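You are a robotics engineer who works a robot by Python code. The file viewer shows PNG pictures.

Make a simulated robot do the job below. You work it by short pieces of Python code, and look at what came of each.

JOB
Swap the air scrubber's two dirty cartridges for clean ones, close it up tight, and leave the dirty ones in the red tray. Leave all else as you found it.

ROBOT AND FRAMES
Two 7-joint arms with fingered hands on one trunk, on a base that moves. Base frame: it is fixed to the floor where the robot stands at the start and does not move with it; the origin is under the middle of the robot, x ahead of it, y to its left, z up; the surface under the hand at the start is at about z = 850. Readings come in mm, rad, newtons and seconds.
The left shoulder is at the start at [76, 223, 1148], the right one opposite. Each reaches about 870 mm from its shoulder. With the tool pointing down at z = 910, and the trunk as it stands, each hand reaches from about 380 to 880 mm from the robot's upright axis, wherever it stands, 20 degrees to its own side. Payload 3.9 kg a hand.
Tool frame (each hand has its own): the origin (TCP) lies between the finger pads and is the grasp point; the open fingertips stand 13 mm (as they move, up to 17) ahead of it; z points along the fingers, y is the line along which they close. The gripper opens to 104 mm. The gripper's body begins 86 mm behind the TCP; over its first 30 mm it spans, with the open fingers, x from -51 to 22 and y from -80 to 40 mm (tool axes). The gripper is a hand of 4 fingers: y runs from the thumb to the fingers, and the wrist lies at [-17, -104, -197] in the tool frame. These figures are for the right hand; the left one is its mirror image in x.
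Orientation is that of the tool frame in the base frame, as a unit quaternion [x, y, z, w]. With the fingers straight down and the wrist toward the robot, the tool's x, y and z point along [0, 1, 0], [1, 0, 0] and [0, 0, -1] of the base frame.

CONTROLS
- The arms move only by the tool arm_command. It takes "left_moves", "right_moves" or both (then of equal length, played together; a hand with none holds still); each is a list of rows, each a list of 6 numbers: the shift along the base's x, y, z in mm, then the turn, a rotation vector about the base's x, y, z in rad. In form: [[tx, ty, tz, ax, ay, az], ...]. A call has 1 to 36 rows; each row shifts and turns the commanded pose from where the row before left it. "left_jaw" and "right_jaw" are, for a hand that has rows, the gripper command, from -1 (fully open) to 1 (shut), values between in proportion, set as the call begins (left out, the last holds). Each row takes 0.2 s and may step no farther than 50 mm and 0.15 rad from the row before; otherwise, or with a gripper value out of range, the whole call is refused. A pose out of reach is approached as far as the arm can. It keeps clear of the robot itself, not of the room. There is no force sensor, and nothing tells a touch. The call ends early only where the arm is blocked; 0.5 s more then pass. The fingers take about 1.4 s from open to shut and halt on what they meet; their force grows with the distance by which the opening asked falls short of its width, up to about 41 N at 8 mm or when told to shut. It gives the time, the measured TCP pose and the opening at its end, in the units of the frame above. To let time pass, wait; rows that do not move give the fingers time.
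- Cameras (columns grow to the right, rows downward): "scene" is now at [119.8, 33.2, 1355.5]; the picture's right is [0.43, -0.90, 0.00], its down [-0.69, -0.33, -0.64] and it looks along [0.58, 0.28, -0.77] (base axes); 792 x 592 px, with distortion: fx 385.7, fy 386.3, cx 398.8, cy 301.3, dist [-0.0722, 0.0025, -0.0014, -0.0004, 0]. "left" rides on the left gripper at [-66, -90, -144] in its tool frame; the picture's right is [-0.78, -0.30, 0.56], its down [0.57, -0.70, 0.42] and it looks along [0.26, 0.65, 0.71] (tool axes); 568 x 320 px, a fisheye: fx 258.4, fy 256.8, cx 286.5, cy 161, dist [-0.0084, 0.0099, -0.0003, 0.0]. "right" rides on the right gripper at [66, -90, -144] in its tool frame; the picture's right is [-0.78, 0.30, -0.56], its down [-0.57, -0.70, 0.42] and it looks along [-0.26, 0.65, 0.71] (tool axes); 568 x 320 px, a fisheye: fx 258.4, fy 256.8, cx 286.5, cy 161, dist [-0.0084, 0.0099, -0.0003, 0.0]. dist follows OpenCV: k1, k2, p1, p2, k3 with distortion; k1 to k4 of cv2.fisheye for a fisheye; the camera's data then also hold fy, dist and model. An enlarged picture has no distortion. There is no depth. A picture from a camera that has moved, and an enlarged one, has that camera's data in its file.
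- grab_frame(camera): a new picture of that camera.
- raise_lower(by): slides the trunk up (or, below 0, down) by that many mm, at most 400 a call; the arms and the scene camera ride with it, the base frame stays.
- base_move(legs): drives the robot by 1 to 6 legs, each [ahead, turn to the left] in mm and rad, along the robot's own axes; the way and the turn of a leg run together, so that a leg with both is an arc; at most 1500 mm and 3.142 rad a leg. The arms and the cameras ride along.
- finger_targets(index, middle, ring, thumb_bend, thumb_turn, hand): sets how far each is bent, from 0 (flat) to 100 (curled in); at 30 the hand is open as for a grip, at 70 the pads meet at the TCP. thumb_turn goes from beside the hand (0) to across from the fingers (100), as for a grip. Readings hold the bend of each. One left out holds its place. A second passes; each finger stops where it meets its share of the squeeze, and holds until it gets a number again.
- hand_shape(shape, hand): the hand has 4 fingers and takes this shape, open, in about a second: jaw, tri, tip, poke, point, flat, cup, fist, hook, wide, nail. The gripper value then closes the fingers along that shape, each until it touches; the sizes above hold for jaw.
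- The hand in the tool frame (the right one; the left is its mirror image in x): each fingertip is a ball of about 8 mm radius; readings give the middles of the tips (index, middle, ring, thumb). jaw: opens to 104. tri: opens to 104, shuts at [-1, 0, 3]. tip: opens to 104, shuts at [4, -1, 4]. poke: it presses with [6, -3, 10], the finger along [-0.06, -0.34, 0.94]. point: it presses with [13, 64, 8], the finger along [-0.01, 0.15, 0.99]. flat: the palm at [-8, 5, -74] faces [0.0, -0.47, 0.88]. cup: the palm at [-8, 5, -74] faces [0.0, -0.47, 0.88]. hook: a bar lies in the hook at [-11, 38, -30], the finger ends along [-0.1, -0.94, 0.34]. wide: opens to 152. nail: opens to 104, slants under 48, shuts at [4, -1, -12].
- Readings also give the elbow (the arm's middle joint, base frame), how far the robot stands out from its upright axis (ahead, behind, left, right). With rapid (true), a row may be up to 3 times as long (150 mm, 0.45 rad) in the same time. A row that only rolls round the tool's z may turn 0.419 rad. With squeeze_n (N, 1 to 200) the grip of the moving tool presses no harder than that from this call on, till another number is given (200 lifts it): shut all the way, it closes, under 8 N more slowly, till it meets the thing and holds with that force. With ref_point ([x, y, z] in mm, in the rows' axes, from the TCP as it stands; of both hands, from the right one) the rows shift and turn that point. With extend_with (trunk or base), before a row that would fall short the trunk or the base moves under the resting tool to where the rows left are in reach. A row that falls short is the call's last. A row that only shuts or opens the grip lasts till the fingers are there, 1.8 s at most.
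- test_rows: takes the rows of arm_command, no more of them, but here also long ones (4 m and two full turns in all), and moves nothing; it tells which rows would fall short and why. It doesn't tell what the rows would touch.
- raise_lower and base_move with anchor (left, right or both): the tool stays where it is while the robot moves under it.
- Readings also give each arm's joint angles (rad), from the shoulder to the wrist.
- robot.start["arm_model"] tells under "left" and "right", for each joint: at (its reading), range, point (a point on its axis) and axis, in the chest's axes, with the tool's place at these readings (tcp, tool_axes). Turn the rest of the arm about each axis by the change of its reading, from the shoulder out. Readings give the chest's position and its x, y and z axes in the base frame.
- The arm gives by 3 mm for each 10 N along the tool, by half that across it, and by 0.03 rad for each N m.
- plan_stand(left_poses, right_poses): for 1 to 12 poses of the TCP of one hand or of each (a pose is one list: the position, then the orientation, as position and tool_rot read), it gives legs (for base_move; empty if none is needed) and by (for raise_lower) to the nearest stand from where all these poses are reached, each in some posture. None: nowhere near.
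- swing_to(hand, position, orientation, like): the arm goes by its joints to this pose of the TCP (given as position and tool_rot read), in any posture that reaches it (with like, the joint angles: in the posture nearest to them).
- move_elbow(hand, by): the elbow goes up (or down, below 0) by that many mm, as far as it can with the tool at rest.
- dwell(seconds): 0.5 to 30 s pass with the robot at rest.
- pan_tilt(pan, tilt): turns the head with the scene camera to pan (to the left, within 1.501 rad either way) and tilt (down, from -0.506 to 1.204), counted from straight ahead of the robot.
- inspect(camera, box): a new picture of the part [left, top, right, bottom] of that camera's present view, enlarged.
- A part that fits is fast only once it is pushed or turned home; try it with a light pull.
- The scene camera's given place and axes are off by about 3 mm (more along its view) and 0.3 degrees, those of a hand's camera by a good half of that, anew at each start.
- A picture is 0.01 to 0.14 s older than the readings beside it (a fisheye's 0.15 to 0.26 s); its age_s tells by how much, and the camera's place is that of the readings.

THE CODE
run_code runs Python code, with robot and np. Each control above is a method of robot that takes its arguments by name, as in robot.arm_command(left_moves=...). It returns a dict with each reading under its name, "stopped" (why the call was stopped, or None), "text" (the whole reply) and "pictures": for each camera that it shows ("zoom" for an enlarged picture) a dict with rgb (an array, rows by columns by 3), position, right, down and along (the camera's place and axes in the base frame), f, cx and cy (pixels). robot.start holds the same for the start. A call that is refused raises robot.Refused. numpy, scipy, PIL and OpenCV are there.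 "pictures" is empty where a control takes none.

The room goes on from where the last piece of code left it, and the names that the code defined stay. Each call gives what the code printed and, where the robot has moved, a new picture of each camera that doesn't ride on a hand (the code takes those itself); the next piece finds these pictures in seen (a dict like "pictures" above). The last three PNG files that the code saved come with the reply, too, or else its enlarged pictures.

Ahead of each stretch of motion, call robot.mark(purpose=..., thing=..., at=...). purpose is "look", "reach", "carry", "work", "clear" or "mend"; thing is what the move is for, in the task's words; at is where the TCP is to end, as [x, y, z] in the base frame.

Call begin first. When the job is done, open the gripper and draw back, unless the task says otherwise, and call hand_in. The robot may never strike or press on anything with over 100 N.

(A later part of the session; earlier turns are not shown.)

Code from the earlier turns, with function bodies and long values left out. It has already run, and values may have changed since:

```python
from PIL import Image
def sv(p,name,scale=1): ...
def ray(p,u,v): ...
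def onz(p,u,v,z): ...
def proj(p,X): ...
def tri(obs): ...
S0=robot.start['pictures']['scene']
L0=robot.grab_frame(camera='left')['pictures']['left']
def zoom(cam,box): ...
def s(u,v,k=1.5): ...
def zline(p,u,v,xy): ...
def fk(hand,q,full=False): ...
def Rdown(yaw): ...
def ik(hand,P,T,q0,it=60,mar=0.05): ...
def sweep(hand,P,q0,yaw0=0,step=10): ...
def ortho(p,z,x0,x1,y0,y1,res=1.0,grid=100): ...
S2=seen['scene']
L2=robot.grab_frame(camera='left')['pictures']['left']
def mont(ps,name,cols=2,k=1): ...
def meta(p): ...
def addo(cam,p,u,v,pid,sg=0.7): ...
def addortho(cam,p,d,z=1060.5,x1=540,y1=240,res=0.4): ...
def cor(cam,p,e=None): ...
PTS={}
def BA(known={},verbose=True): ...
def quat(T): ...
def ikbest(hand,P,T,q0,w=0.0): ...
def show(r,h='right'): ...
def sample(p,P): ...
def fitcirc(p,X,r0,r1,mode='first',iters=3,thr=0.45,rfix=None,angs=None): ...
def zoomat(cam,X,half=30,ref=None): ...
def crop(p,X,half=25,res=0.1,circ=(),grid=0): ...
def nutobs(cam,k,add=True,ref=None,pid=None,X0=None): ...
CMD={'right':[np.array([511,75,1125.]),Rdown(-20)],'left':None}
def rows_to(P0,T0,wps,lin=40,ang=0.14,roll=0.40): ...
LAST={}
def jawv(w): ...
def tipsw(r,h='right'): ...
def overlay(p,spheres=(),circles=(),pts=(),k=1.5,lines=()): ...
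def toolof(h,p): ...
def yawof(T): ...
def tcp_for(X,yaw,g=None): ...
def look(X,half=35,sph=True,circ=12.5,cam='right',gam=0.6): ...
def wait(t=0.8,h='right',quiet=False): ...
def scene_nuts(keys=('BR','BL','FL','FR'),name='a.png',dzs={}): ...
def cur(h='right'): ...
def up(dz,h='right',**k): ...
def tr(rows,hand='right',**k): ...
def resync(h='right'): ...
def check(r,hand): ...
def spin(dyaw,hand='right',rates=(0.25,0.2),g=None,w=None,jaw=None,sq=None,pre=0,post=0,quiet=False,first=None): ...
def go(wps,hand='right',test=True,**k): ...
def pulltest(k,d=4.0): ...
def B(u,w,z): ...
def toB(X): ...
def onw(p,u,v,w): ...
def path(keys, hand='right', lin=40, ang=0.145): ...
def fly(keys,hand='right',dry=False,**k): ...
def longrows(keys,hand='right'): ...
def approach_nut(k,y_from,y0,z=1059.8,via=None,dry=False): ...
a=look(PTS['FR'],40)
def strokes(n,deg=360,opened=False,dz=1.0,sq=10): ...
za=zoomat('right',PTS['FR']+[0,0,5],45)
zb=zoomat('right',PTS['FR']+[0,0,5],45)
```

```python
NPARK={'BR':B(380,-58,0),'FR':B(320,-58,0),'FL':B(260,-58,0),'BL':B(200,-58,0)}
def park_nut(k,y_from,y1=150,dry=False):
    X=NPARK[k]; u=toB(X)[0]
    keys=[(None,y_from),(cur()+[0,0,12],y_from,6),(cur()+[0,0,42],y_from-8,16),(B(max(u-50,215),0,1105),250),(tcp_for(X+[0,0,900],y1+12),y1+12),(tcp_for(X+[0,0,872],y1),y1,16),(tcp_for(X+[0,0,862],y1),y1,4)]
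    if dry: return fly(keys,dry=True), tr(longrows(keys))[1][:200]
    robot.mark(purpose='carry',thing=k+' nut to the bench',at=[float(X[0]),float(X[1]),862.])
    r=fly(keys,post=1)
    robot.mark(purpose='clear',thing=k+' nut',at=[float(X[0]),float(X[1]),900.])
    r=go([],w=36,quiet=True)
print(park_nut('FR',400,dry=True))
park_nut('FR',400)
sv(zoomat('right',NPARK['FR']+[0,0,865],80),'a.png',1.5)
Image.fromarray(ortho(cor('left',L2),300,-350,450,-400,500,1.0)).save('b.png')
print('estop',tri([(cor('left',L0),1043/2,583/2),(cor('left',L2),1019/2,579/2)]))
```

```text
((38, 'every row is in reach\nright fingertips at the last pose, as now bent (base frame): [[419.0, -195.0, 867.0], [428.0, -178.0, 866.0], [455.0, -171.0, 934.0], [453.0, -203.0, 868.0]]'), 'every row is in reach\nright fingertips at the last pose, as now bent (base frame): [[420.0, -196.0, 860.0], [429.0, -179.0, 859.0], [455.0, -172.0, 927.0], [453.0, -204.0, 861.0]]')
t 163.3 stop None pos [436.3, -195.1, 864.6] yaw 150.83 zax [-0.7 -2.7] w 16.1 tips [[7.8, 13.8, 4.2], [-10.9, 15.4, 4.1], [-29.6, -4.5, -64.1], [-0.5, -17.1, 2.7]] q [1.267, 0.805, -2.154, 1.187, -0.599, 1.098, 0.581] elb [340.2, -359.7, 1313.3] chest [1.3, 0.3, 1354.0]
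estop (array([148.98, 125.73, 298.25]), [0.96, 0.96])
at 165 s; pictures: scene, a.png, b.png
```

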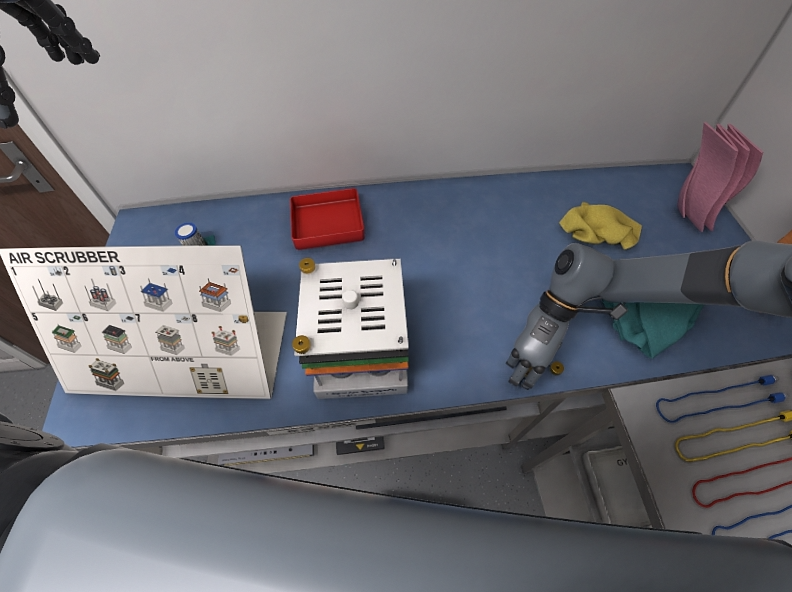

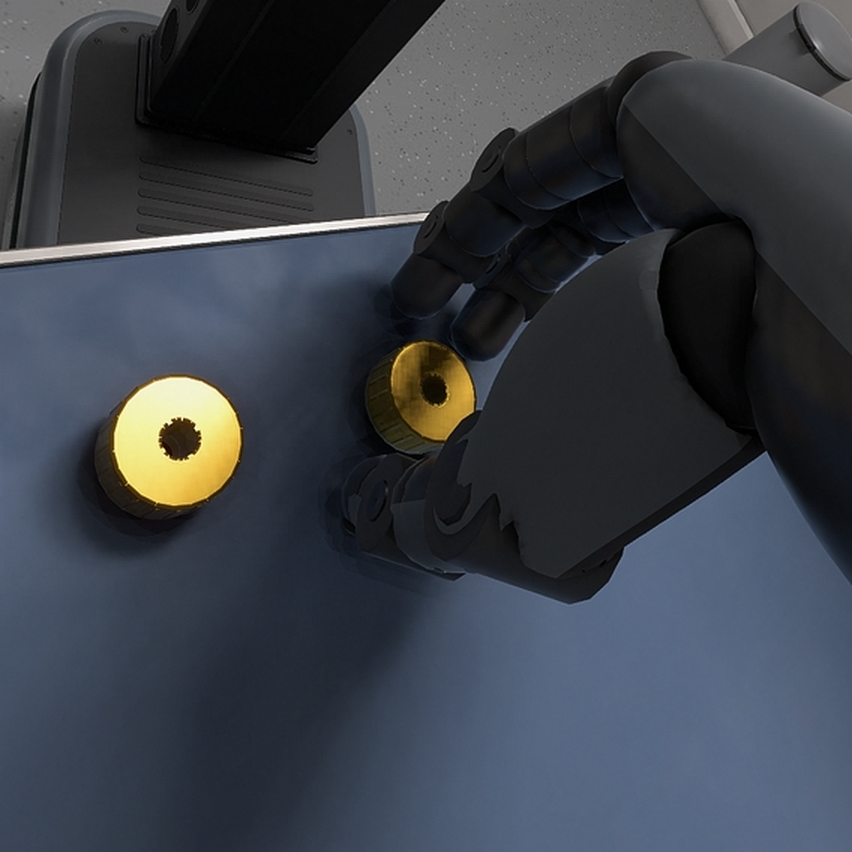

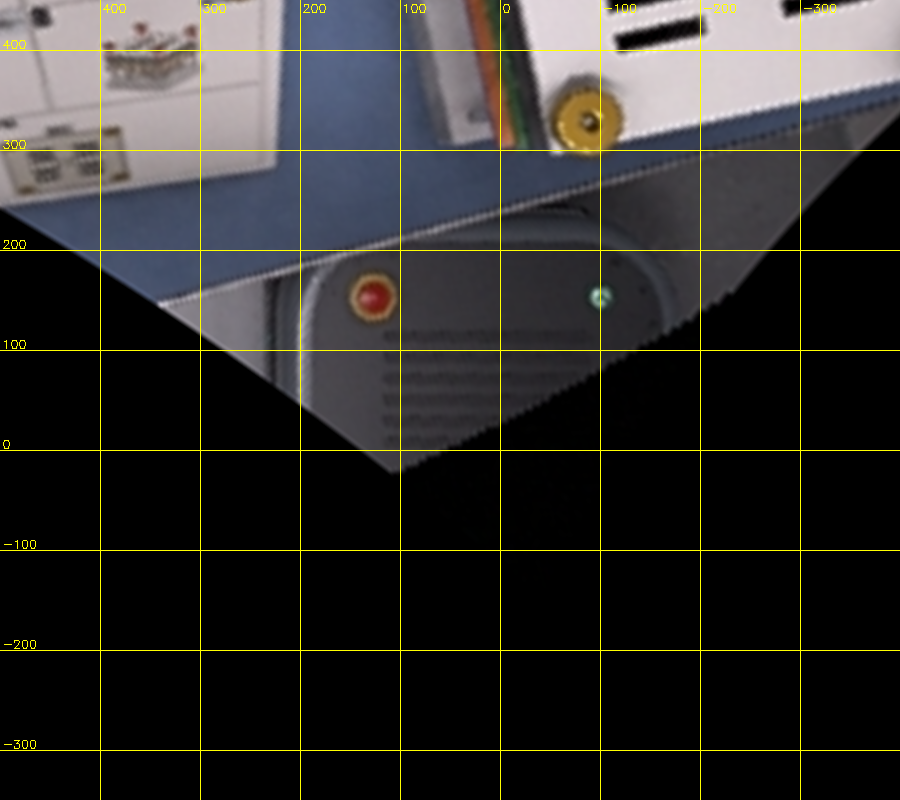

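```python
robot.mark(purpose='reach',thing='back left nut of the air scrubber',at=[481,216,1060])
r=fly([(None,150),(cur()+[0,0,40],150,25),(np.array([470,-110,1115.]),90)],w=38)
r=robot.base_move(legs=[[0,0.384]]); LAST['r']=r; show(r); print(r['robot x, y, heading'],r['left_position'])
r=robot.pan_tilt(pan=-0.2,tilt=1.0); LAST['r']=r
wait(0.6); resync()
print(r['robot x, y, heading'])
```

```text
t 167.4 stop None pos [468.4, -109.0, 1116.5] yaw 90.23 zax [ 0. -2.] w 37.6 tips [[9.0, 27.2, 3.9], [-11.1, 27.0, 3.7], [-29.8, -5.5, -54.2], [-0.9, -27.7, 2.8]] q [1.775, 1.304, -2.122, 1.883, -0.536, 0.668, 1.728] elb [267.2, -428.6, 1463.3] chest [-0.7, 0.1, 1353.6]
t 169.2 stop None pos [476.8, 73.8, 1115.0] yaw 112.49 zax [ 0.4 -2. ] w 37.6 tips [[9.0, 27.2, 3.9], [-11.1, 27.0, 3.7], [-29.8, -5.5, -54.2], [-0.9, -27.7, 2.8]] q [1.772, 1.304, -2.121, 1.881, -0.534, 0.67, 1.721] elb [408.8, -297.5, 1465.6] chest [0.9, -1.0, 1353.7]
[1.5, 0.3, 0.386] [250.4, 551.3, 1377.7]
t 171.0 stop None pos [476.0, 75.2, 1115.2] yaw 112.49 zax [ 0.4 -2. ] w 37.6 tips [[9.0, 27.2, 3.9], [-11.1, 27.0, 3.7], [-29.8, -5.5, -54.2], [-0.9, -27.7, 2.8]] q [1.772, 1.304, -2.119, 1.881, -0.534, 0.67, 1.721] elb [408.8, -297.5, 1465.6] chest [-0.1, 0.4, 1353.5]
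resync [ 476.39   74.09 1115.21] 112.48507331528327 [ 0.39 -1.96] spread [0.26 0.54 0.08]
[1.5, 0.3, 0.386]
at 171 s; pictures: scene
```

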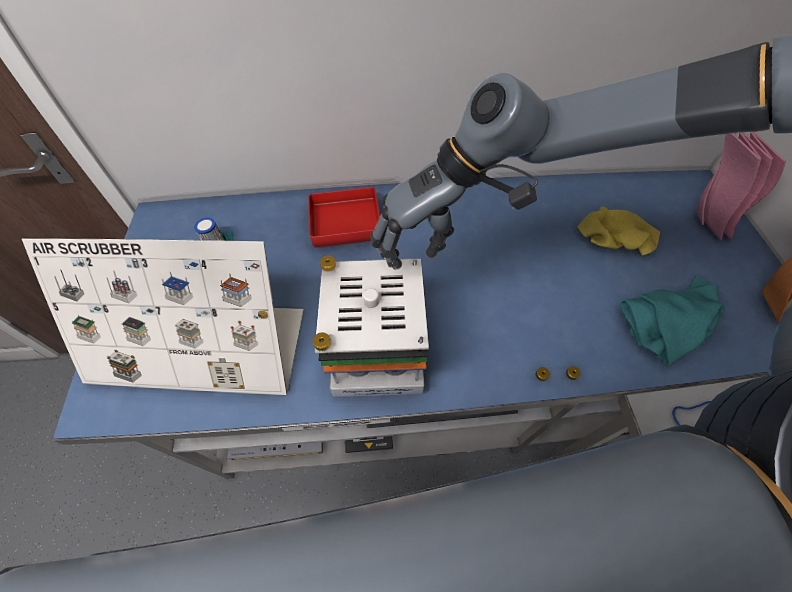

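```python
def scene_nuts(keys=('BR','BL','FL','FR'),name='a.png',dzs={}):
    out={}; ims=[]; p=robot.grab_frame(camera='scene')['pictures']['scene']
    for k in keys:
        X0=PTS[k]+[0,0,dzs.get(k,0)]; pc=cor('scene',zoomat('scene',X0,50,p))
        X,rr,fr=fitcirc(pc,X0,9,15); uv=proj(pc,X)[0]; zz,e=zline(pc,uv[0],uv[1],PTS[k]); out[k]=zz-PTS[k][2]
        print(k,'dxy',(X-X0)[:2],'dz %.2f lat %.2f r %.2f inl %.2f'%(zz-PTS[k][2],e,rr,fr)); ims.append(crop(pc,X0,20,0.1,[(X,rr)]))
    if name: mont(ims,name,4)
    return out
PTS['pBR']=NPARK['BR']+[0,0,864]; PTS['pFR']=NPARK['FR']+[0,0,864]
scene_nuts(('BL','FL','pBR','pFR'))
CMD['right']=[np.array([476.7,74.1,1115.]),Rdown(112.2)]
for k in ('BL','FL'):
  for y0 in (40,60,80):
    N=np.r_[PTS[k][:2],1060]
    keys=[(None,112.2),(N+[0,0,45],y0),(N,y0)]
    n0=len(longrows(keys)); rows=longrows(keys+[(N,y0+360)])
    bad,t=tr(rows); print(k,y0,n0,None if bad is None else y0+(bad-n0-1)*30,t[:230].split('\n')[0])
for k in ('BL','FL'):
    X=NPARK[k]; keys=[(None,112.2),(B(215,0,1105),200),(X+[0,0,900],160),(X+[0,0,862],150)]; print(k,tr(longrows(keys))[1].split('\n')[0])
```

```text
BL dxy [-0.02 -0.01] dz 0.05 lat 0.02 r 12.16 inl 0.69
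FL dxy [0.28 0.02] dz 0.53 lat 0.14 r 12.12 inl 0.78
pBR dxy [-0.55 -0.65] dz 0.00 lat 0.83 r 12.19 inl 0.82
pFR dxy [0.14 0.5 ] dz -0.29 lat 0.51 r 12.15 inl 0.84
BL 40 4 None every row is in reach
BL 60 3 None every row is in reach
BL 80 3 None every row is in reach
FL 40 4 -20 right hand would fall short: row 3, 4, 5 (row 3: joint 5, 7 at its end (1 is at the shoulder); short by 47.0 mm and 0.332 rad; another posture of the arm reaches the last pose; with extend_with the robot looks for a place from whi
FL 60 3 None every row is in reach
FL 80 3 None every row is in reach
BL every row is in reach
FL every row is in reach
at 171 s; pictures: scene, a.png
```

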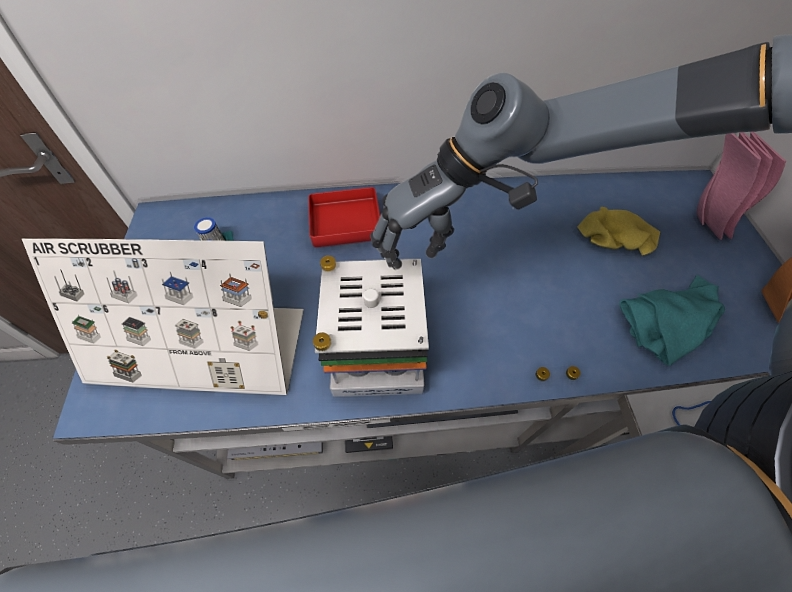

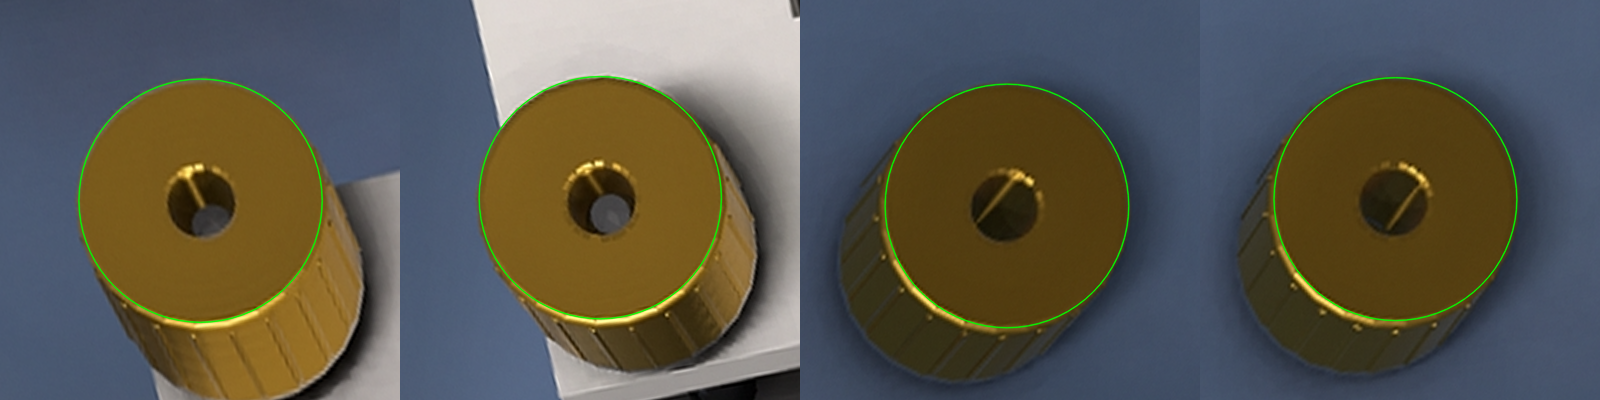

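```python
CMD['right']=[np.array([476.5,74.1,1115.]),Rdown(112.2)]
N=np.r_[PTS['BL'][:2],1059.8]; y0=50
r=fly([(None,112.2),(tcp_for(N+[0,-8,40],y0),y0),(tcp_for(N+[0,0,10],y0),y0,15),(tcp_for(N,y0),y0,5)],post=2)
a=look(PTS['BL'],40); nutobs('right','BL',False)
print(tr([[0,0,0,0,0,2*np.pi/26]]*26)[1][:200])
Image.fromarray(a).save('a.png'); sv(zoomat('scene',PTS['BL']+[0,30,40],120),'b.png')
print('card corner',tri([(cor('scene',S0),317,160),(cor('left',L0),839/2,281/2),(cor('left',L2),869/2,407/2),(cor('scene',S2),240,243)]))
```

```text
t 174.9 stop None pos [479.8, 217.4, 1059.9] yaw 50.38 zax [-3.2 -3.1] w 38.1 tips [[9.0, 27.2, 3.9], [-11.1, 27.0, 3.7], [-29.8, -5.5, -54.2], [-0.9, -27.7, 2.8]] q [2.047, 0.667, -2.375, 2.025, 0.476, -0.463, 2.093] elb [417.8, -115.0, 1511.0] chest [-0.3, 0.7, 1353.0]
tool [ 479.65  218.93 1059.85] yaw 50.38 [-2.6  -3.71] cmd [ 479.62  216.74 1059.8 ]
right BL [ 482.9   216.61 1060.78] d [1.6  0.36 0.  ] r 12.10 inl 0.66
every row is in reach
right fingertips at the last pose, as now bent (base frame): [[490.0, 244.0, 1056.0], [505.0, 231.0, 1056.0], [498.0, 193.0, 1114.0], [462.0, 195.0, 1057.0]]
card corner (array([ 462.33,  304.31, 1113.16]), [0.77, 0.13, 0.33, 0.65])
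at 175 s; pictures: scene, a.png, b.png
```

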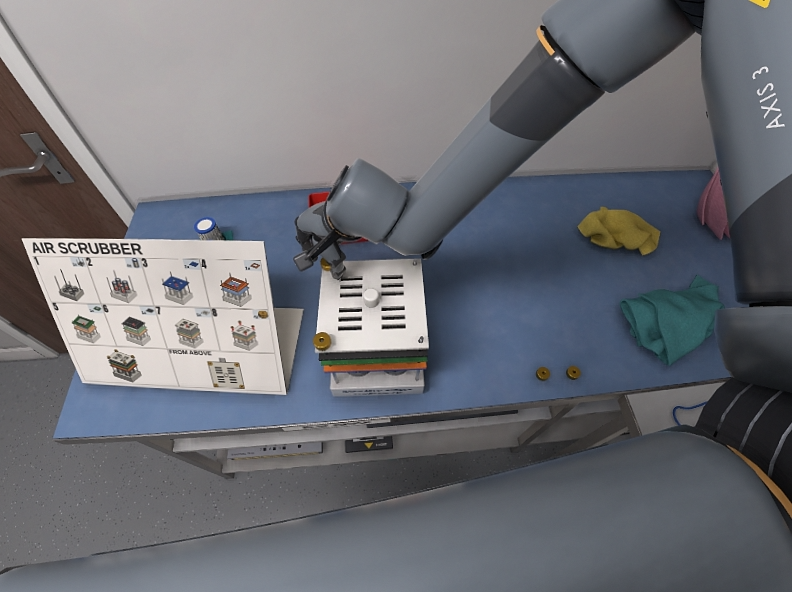

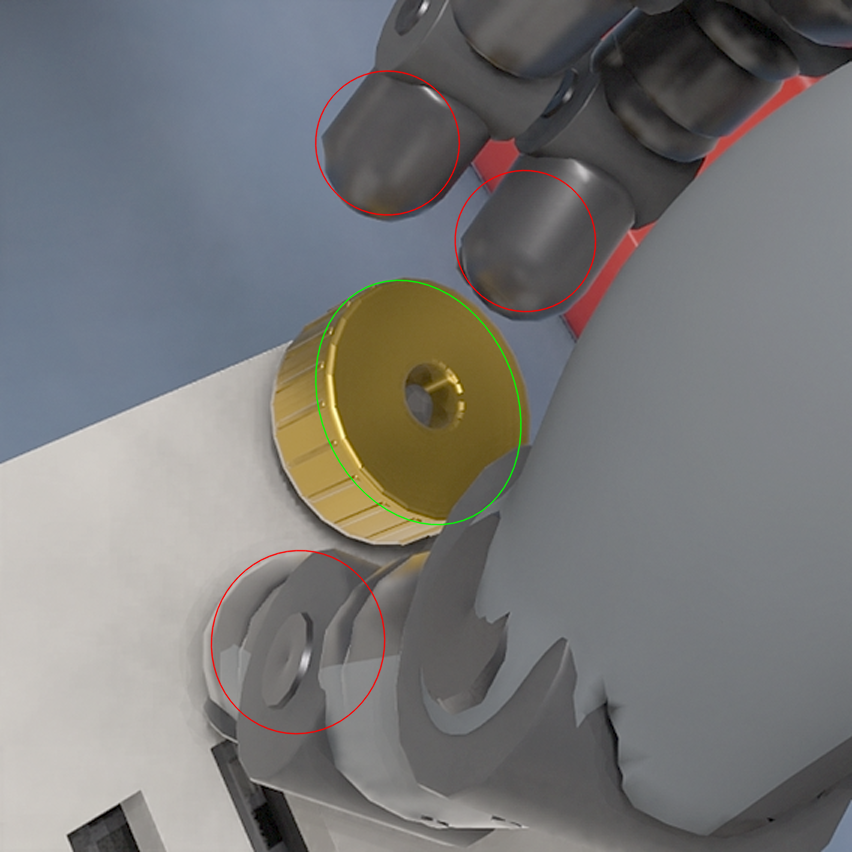

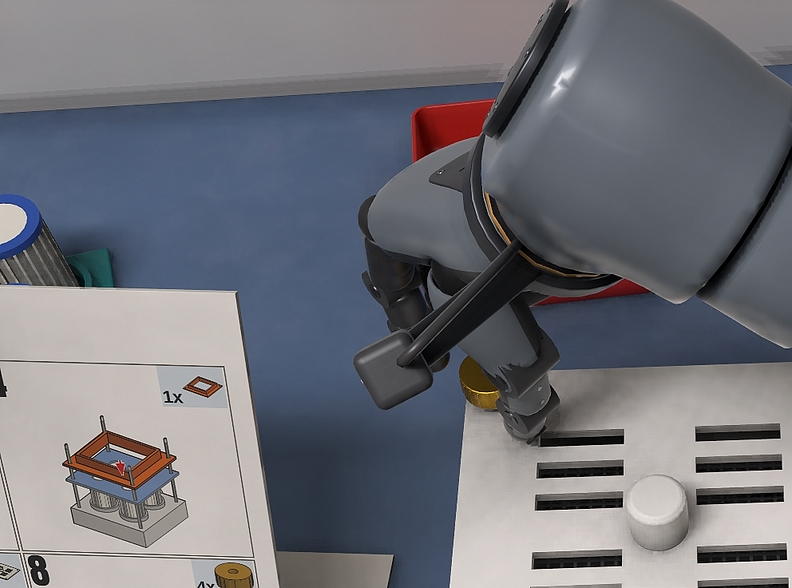

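```python
robot.mark(purpose='work',thing='unscrew the back left nut',at=[481,216,1064])
za=zoomat('right',PTS['BL'],45)
r=go([],jaw=1,sq=15)
r=spin(360,post=1)
r=go([],w=30,quiet=True)
zb=zoomat('right',PTS['BL'],45)
mont([za,zb],'a.png',2,1.5)
scene_nuts(('FL',),None)
print(proj(cor('scene',robot.grab_frame(camera='scene')['pictures']['scene']),[462.3,304.3,1113.2]))
```

```text
t 176.3 stop None pos [480.2, 217.5, 1060.0] yaw 50.38 zax [-3.2 -3.1] w 15.5 tips [[8.1, 13.6, 4.2], [-11.1, 14.7, 3.8], [-29.6, -7.5, -57.0], [0.0, -17.2, 2.4]] q [2.047, 0.667, -2.375, 2.023, 0.476, -0.463, 2.093] elb [417.8, -115.0, 1511.0] chest [0.0, 0.6, 1353.0]
t 182.4 stop None pos [480.1, 217.9, 1061.0] yaw 50.48 zax [0. 0.] w 13.9 tips [[8.1, 13.6, 4.2], [-11.1, 14.7, 3.8], [-30.3, -5.6, -63.5], [-1.0, -17.7, 2.4]] q [2.073, 0.62, -2.204, 1.751, -1.925, 0.407, -1.747] elb [411.4, -97.5, 1519.5] chest [0.2, 0.3, 1353.2]
FL dxy [ 0.34 -0.02] dz 0.53 lat 0.18 r 12.11 inl 0.82
[[263.83 241.36]]
at 184 s; pictures: scene, a.png
```

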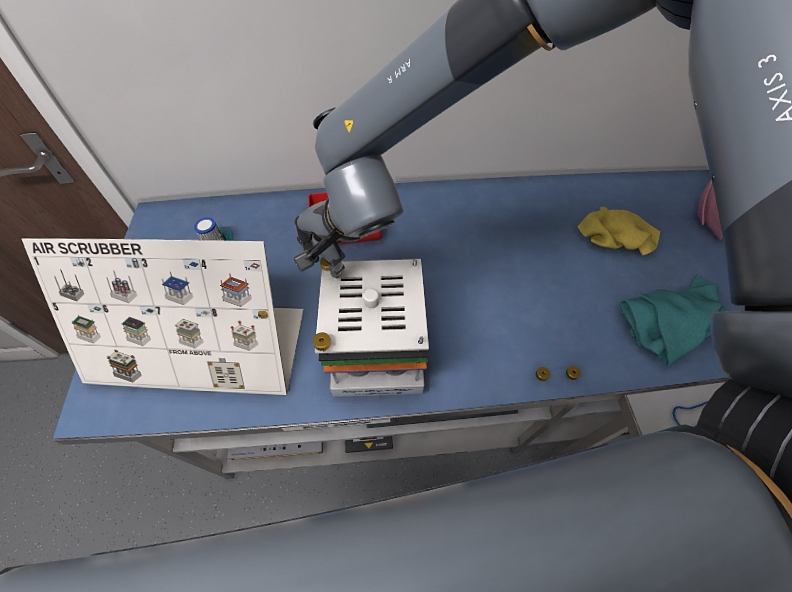

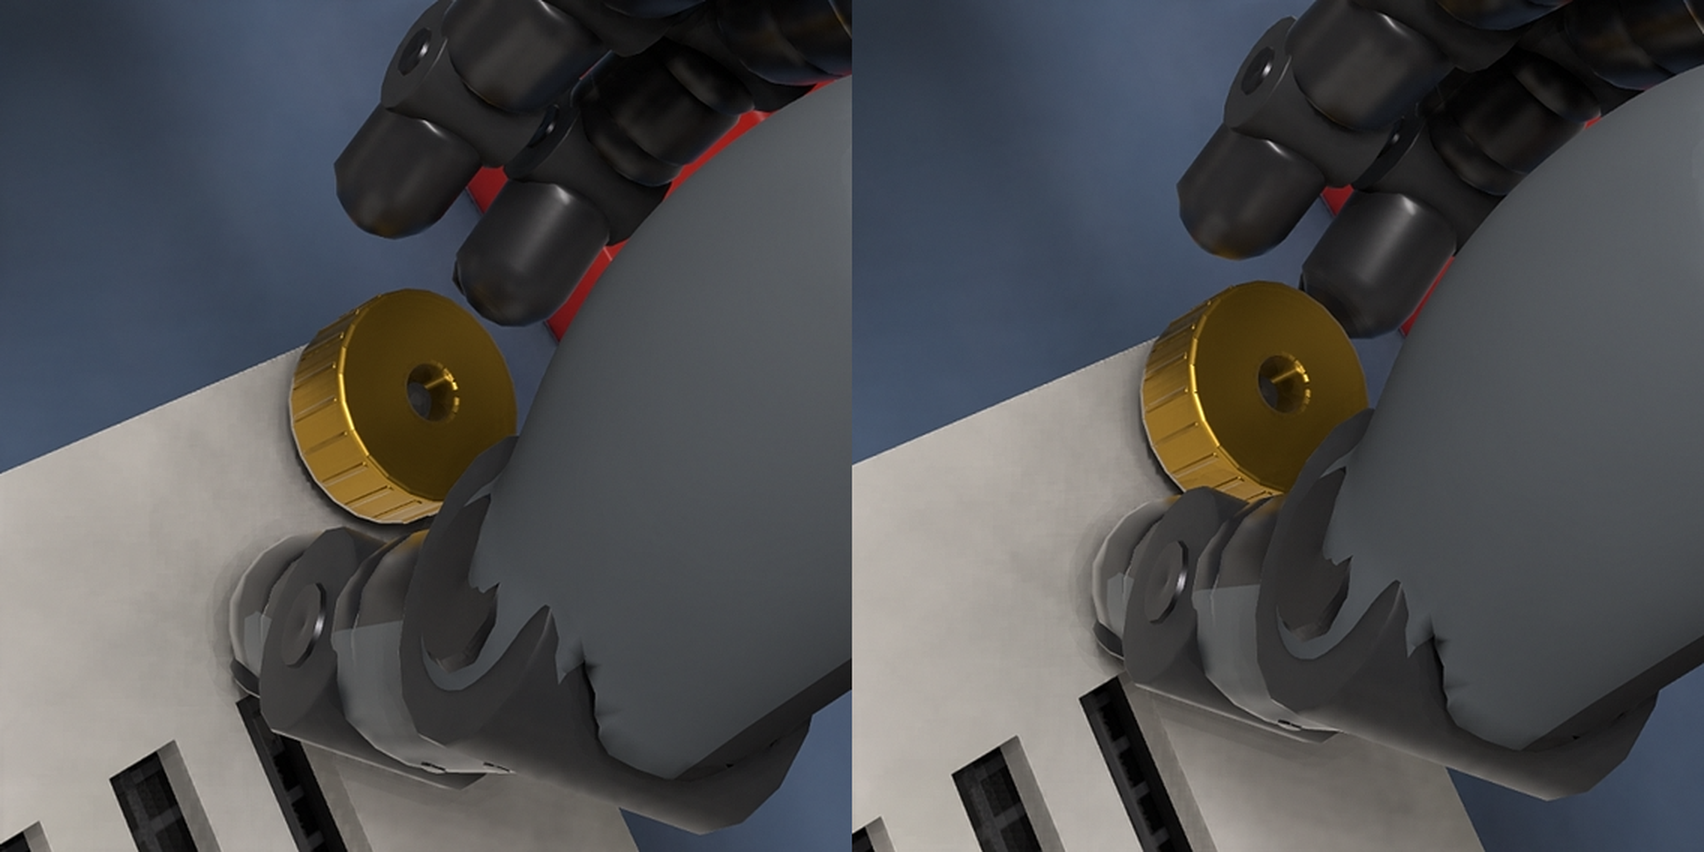

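```python
strokes(3,opened=True)
dz,dzc=pulltest('BL')
sv(zoomat('right',PTS['BL']+[0,0,5],45),'a.png',1.5)
def park_nut(k,y_from,y1=150,dry=False):
    X=NPARK[k]; u=toB(X)[0]
    keys=[(None,y_from),(cur()+[0,0,12],y_from,6),(cur()+[0,0,48],y_from-8,18),(B(max(u-40,190),-10,1112),225),(tcp_for(X+[0,0,1000],y1+30),y1+30),(tcp_for(X+[0,0,900],y1+6),y1+6),(tcp_for(X+[0,0,872],y1),y1,16),(tcp_for(X+[0,0,862],y1),y1,4)]
    if dry: return fly(keys,dry=True), tr(longrows(keys))[1][:200]
    robot.mark(purpose='carry',thing='nut to the bench',at=[float(X[0]),float(X[1]),862.])
    r=fly(keys,post=1)
    robot.mark(purpose='clear',thing='nut on the bench',at=[float(X[0]),float(X[1]),900.])
    r=go([],w=36,quiet=True)
NPARK['BL'],NPARK['FL']=B(260,-58,0),B(200,-58,0)
print(park_nut('BL',410,dry=True))
if dz>2.7 and dzc>2.7: park_nut('BL',410)
```

```text
stroke 0 w 16.6 15.8 [479.6, 216.8, 1062.3] 197.0
stroke 1 w 16.0 16.4 [479.9, 217.5, 1063.3] 209.9
stroke 2 w 16.8 16.8 [479.2, 217.5, 1061.5] 223.4
pull: hand rose 5.9 / cam 4.5 of 4.0, w 18.2
((40, 'every row is in reach\nright fingertips at the last pose, as now bent (base frame): [[408.0, -138.0, 883.0], [416.0, -121.0, 883.0], [443.0, -113.0, 951.0], [441.0, -146.0, 885.0]]'), 'every row is in reach\nright fingertips at the last pose, as now bent (base frame): [[408.0, -137.0, 858.0], [416.0, -120.0, 858.0], [444.0, -114.0, 926.0], [440.0, -146.0, 860.0]]')
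t 233.4 stop None pos [425.3, -139.2, 862.4] yaw 150.83 zax [ 5.5 -1.4] w 18.5 tips [[8.2, 15.5, 4.0], [-11.4, 15.7, 4.8], [-29.8, -5.4, -63.8], [-0.1, -18.0, 2.3]] q [1.096, 1.269, -2.096, 1.557, -0.651, 0.852, 0.661] elb [401.2, -339.4, 1339.8] chest [0.6, 0.1, 1354.0]
at 235 s; pictures: scene, a.png
```

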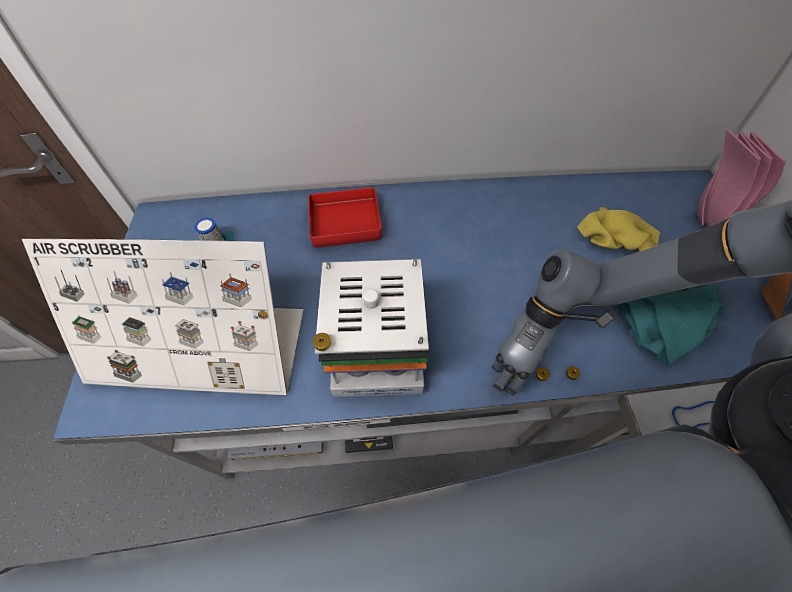

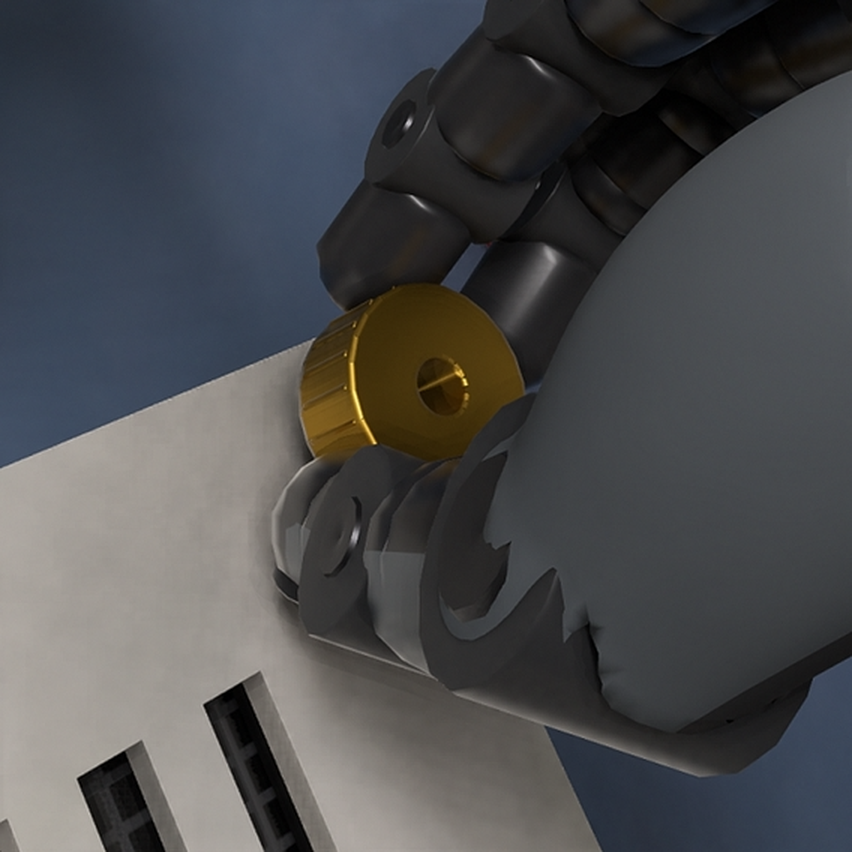

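```python
robot.mark(purpose='reach',thing='front left nut of the air scrubber',at=[340,186,1060])
N=np.r_[PTS['FL'][:2],1059.8]; y0=66
keys=[(None,150),(cur()+[0,0,40],150,25),(B(175,-55,1090),125),(B(80,-65,1112),100),(tcp_for(N+[0,-8,40],y0),y0),(tcp_for(N+[0,0,10],y0),y0,15),(tcp_for(N,y0),y0,5)]
print(fly(keys,dry=True)); print(tr(longrows(keys+[(N,y0+360)]))[1].split('\n')[0])
r=fly(keys,w=38,post=2)
a=look(PTS['FL'],40); nutobs('right','FL',False)
bad,t=tr([[0,0,0,0,0,2*np.pi/26]]*26); print(t[:200])
Image.fromarray(a).save('a.png')
```

```text
(22, 'every row is in reach\nright fingertips at the last pose, as now bent (base frame): [[341.0, 213.0, 1057.0], [359.0, 204.0, 1057.0], [364.0, 167.0, 1117.0], [330.0, 161.0, 1059.0]]')
every row is in reach
t 241.9 stop None pos [338.4, 185.9, 1060.4] yaw 66.68 zax [-2.4 -1.6] w 39.2 tips [[9.1, 26.8, 4.3], [-11.4, 26.9, 4.1], [-29.9, -7.3, -53.5], [0.5, -28.3, 2.3]] q [0.079, 0.119, -0.463, 2.239, -2.85, 1.611, 2.997] elb [202.1, -179.3, 1061.3] chest [0.8, 0.6, 1347.4]
tool [ 339.22  186.37 1059.6 ] yaw 66.88 [-0.06 -4.04] cmd [ 338.4   185.52 1059.8 ]
right FL [ 342.14  186.13 1061.26] d [1.99 0.62 0.  ] r 12.09 inl 0.71
every row is in reach
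right fingertips at the last pose, as now bent (base frame): [[341.0, 214.0, 1057.0], [360.0, 206.0, 1057.0], [364.0, 167.0, 1115.0], [328.0, 160.0, 1059.0]]
at 242 s; pictures: scene, a.png
```

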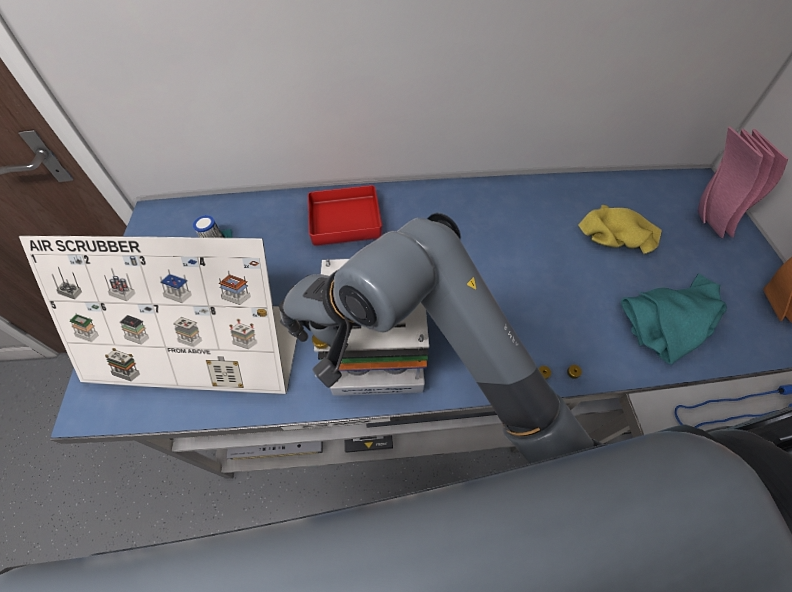

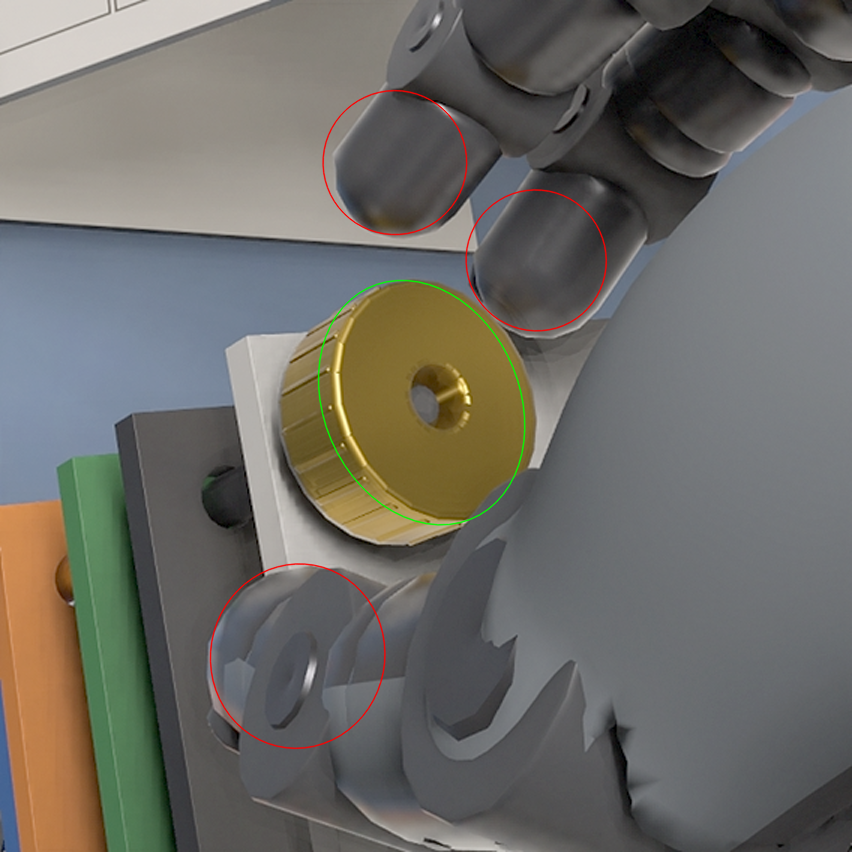

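```python
robot.mark(purpose='work',thing='unscrew the front left nut',at=[340,186,1064])
CMD['right'][0]=CMD['right'][0]+[-1.0,0.4,0]
r=go([(tcp_for(N,y0),y0)],jaw=1,sq=15,post=5)
za=zoomat('right',PTS['FL'],45)
r=spin(360,post=1)
r=go([],w=30,quiet=True)
zb=zoomat('right',PTS['FL'],45)
mont([za,zb],'a.png',2,1.5)
```

```text
t 243.6 stop None pos [340.1, 186.4, 1061.2] yaw 66.68 zax [-2.8 -3.5] w 19.8 tips [[7.9, 15.8, 3.7], [-11.8, 15.2, 2.8], [-29.6, -7.0, -56.8], [0.2, -18.5, 1.4]] q [0.08, 0.119, -0.459, 2.239, -2.848, 1.613, 2.995] elb [202.1, -179.3, 1061.3] chest [1.7, 1.8, 1347.8]
t 249.2 stop None pos [340.5, 185.0, 1061.6] yaw 66.68 zax [ 1.6 -2.4] w 16.4 tips [[8.6, 14.5, 4.2], [-11.1, 14.7, 3.6], [-29.8, -4.1, -64.0], [-0.1, -17.1, 2.3]] q [2.025, 0.737, -1.986, 2.173, -2.241, 0.607, -1.628] elb [420.4, -127.2, 1504.5] chest [1.5, 1.3, 1347.5]
at 251 s; pictures: scene, a.png
```

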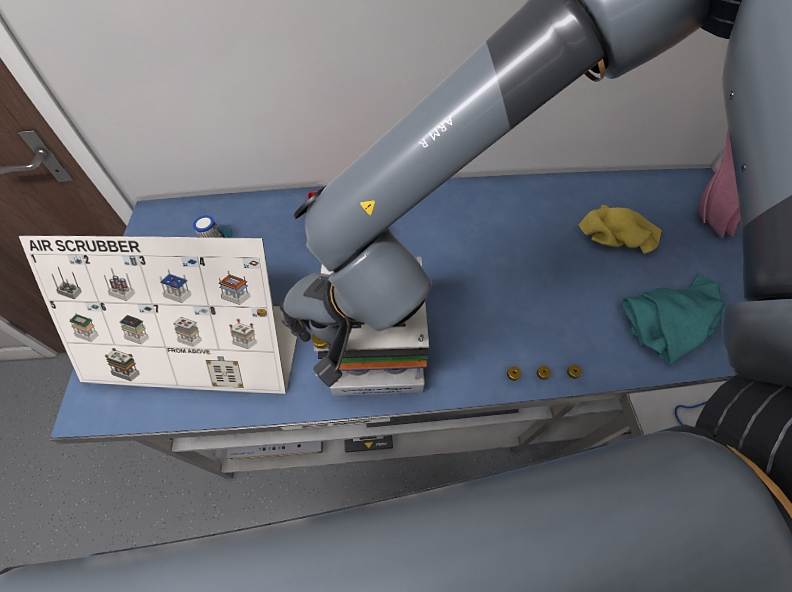

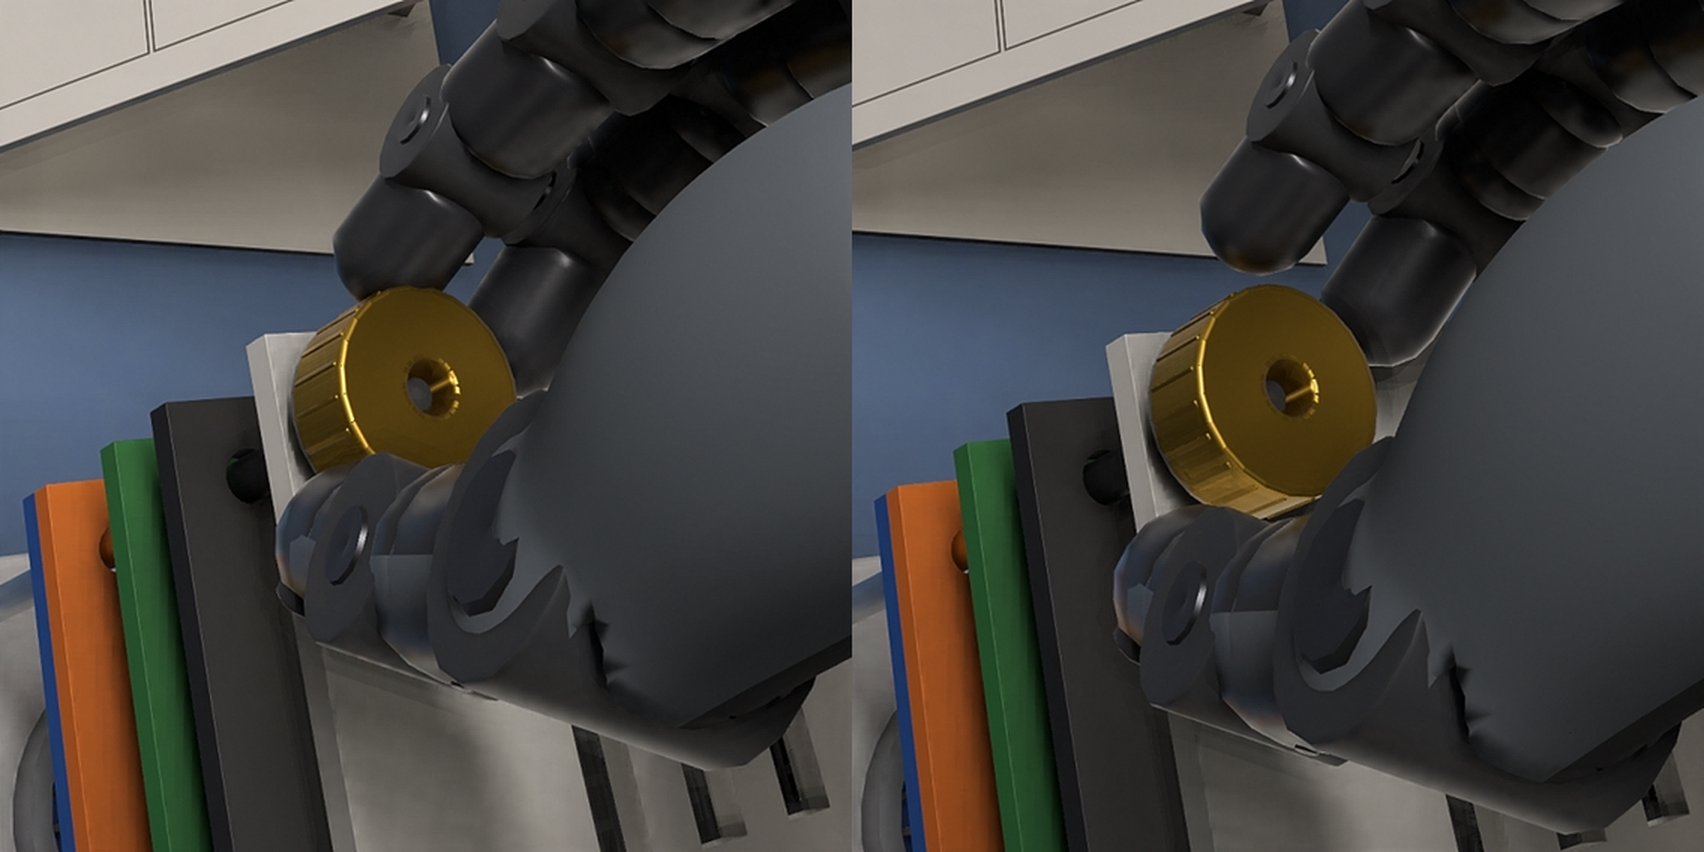

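```python
strokes(1,opened=True,sq=20,dz=0.5)
r=go([],w=30,quiet=True)
zc=zoomat('right',PTS['FL'],45)
mont([zb,zc],'a.png',2,1.5)
```

```text
stroke 0 w 17.5 14.1 [340.3, 185.2, 1063.6] 262.6
at 264 s; pictures: scene, a.png
```

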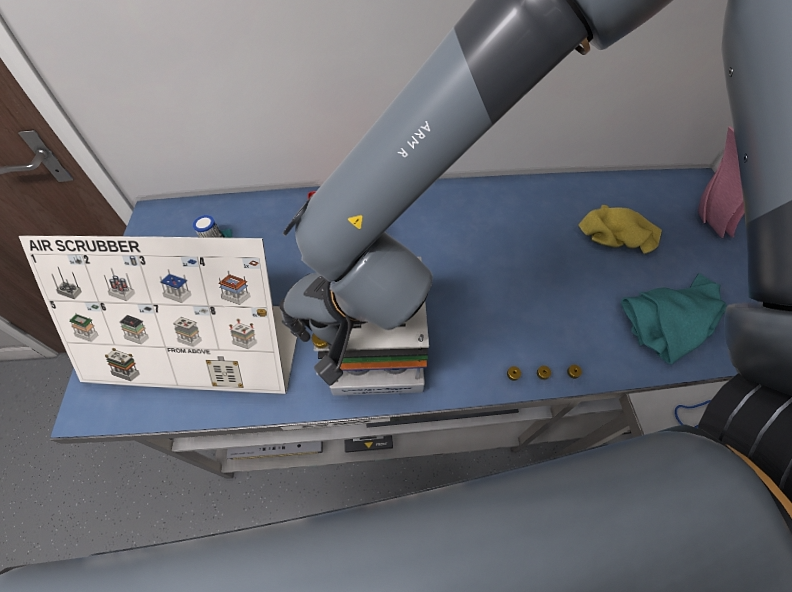

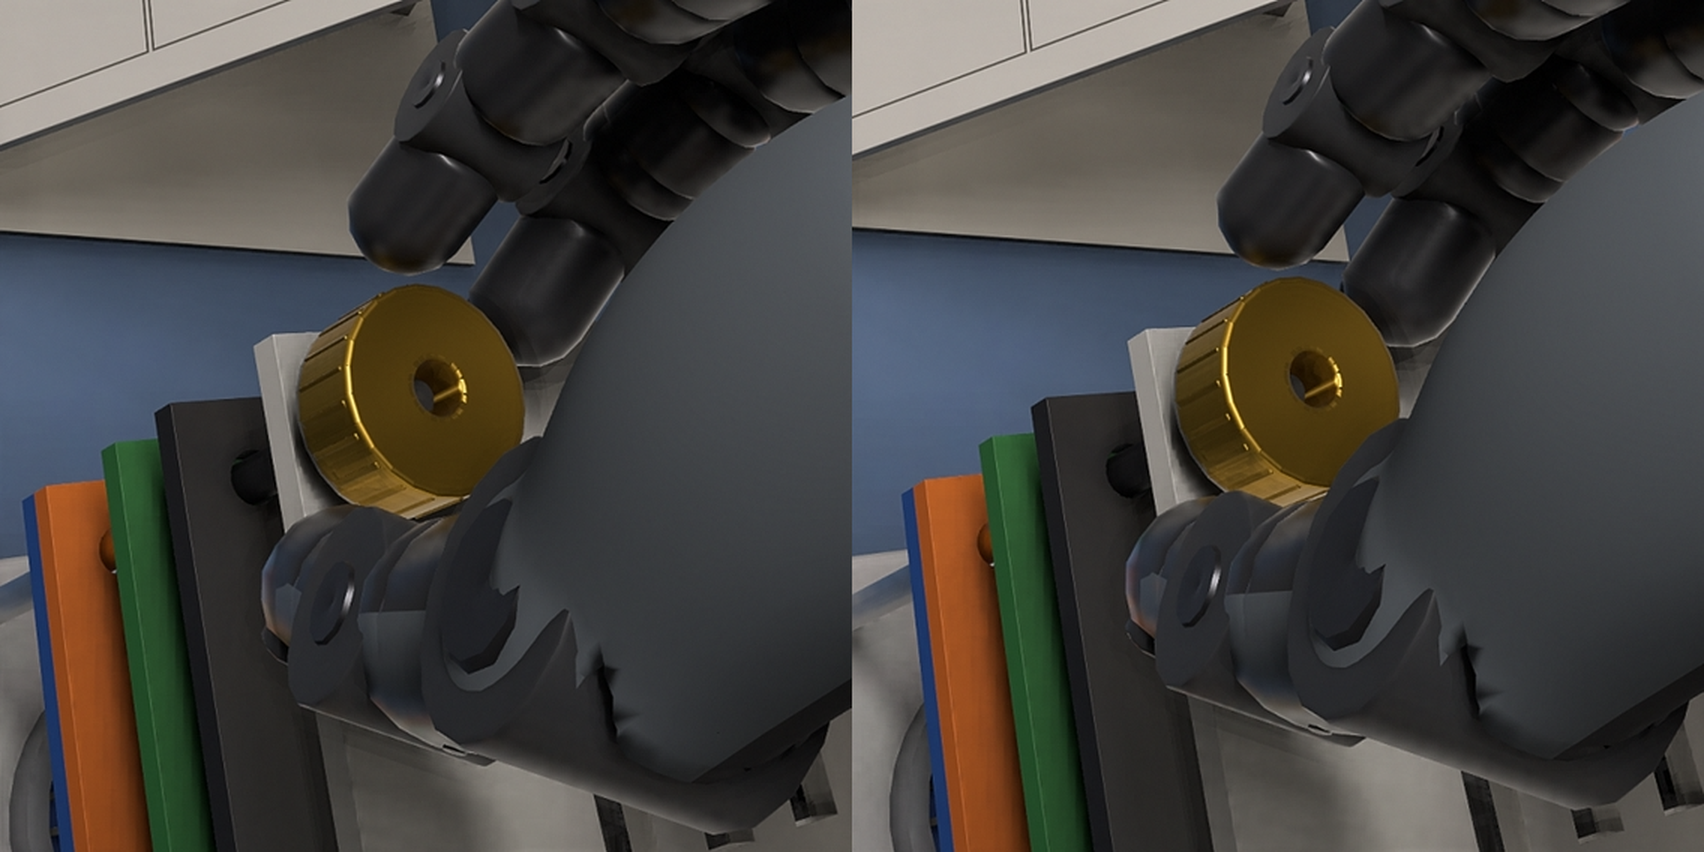

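```python
strokes(2,opened=True,sq=12)
za=zoomat('right',PTS['FL']+[0,0,5],45)
dz,dzc=pulltest('FL')
zb=zoomat('right',PTS['FL']+[0,0,5],45)
mont([za,zb],'a.png',2,1.5)
```

```text
stroke 0 w 16.9 16.5 [338.0, 185.7, 1063.7] 275.4
stroke 1 w 17.6 15.1 [338.6, 186.2, 1064.5] 288.0
pull: hand rose 2.7 / cam 3.9 of 4.0, w 15.8
at 289 s; pictures: scene, a.png
```

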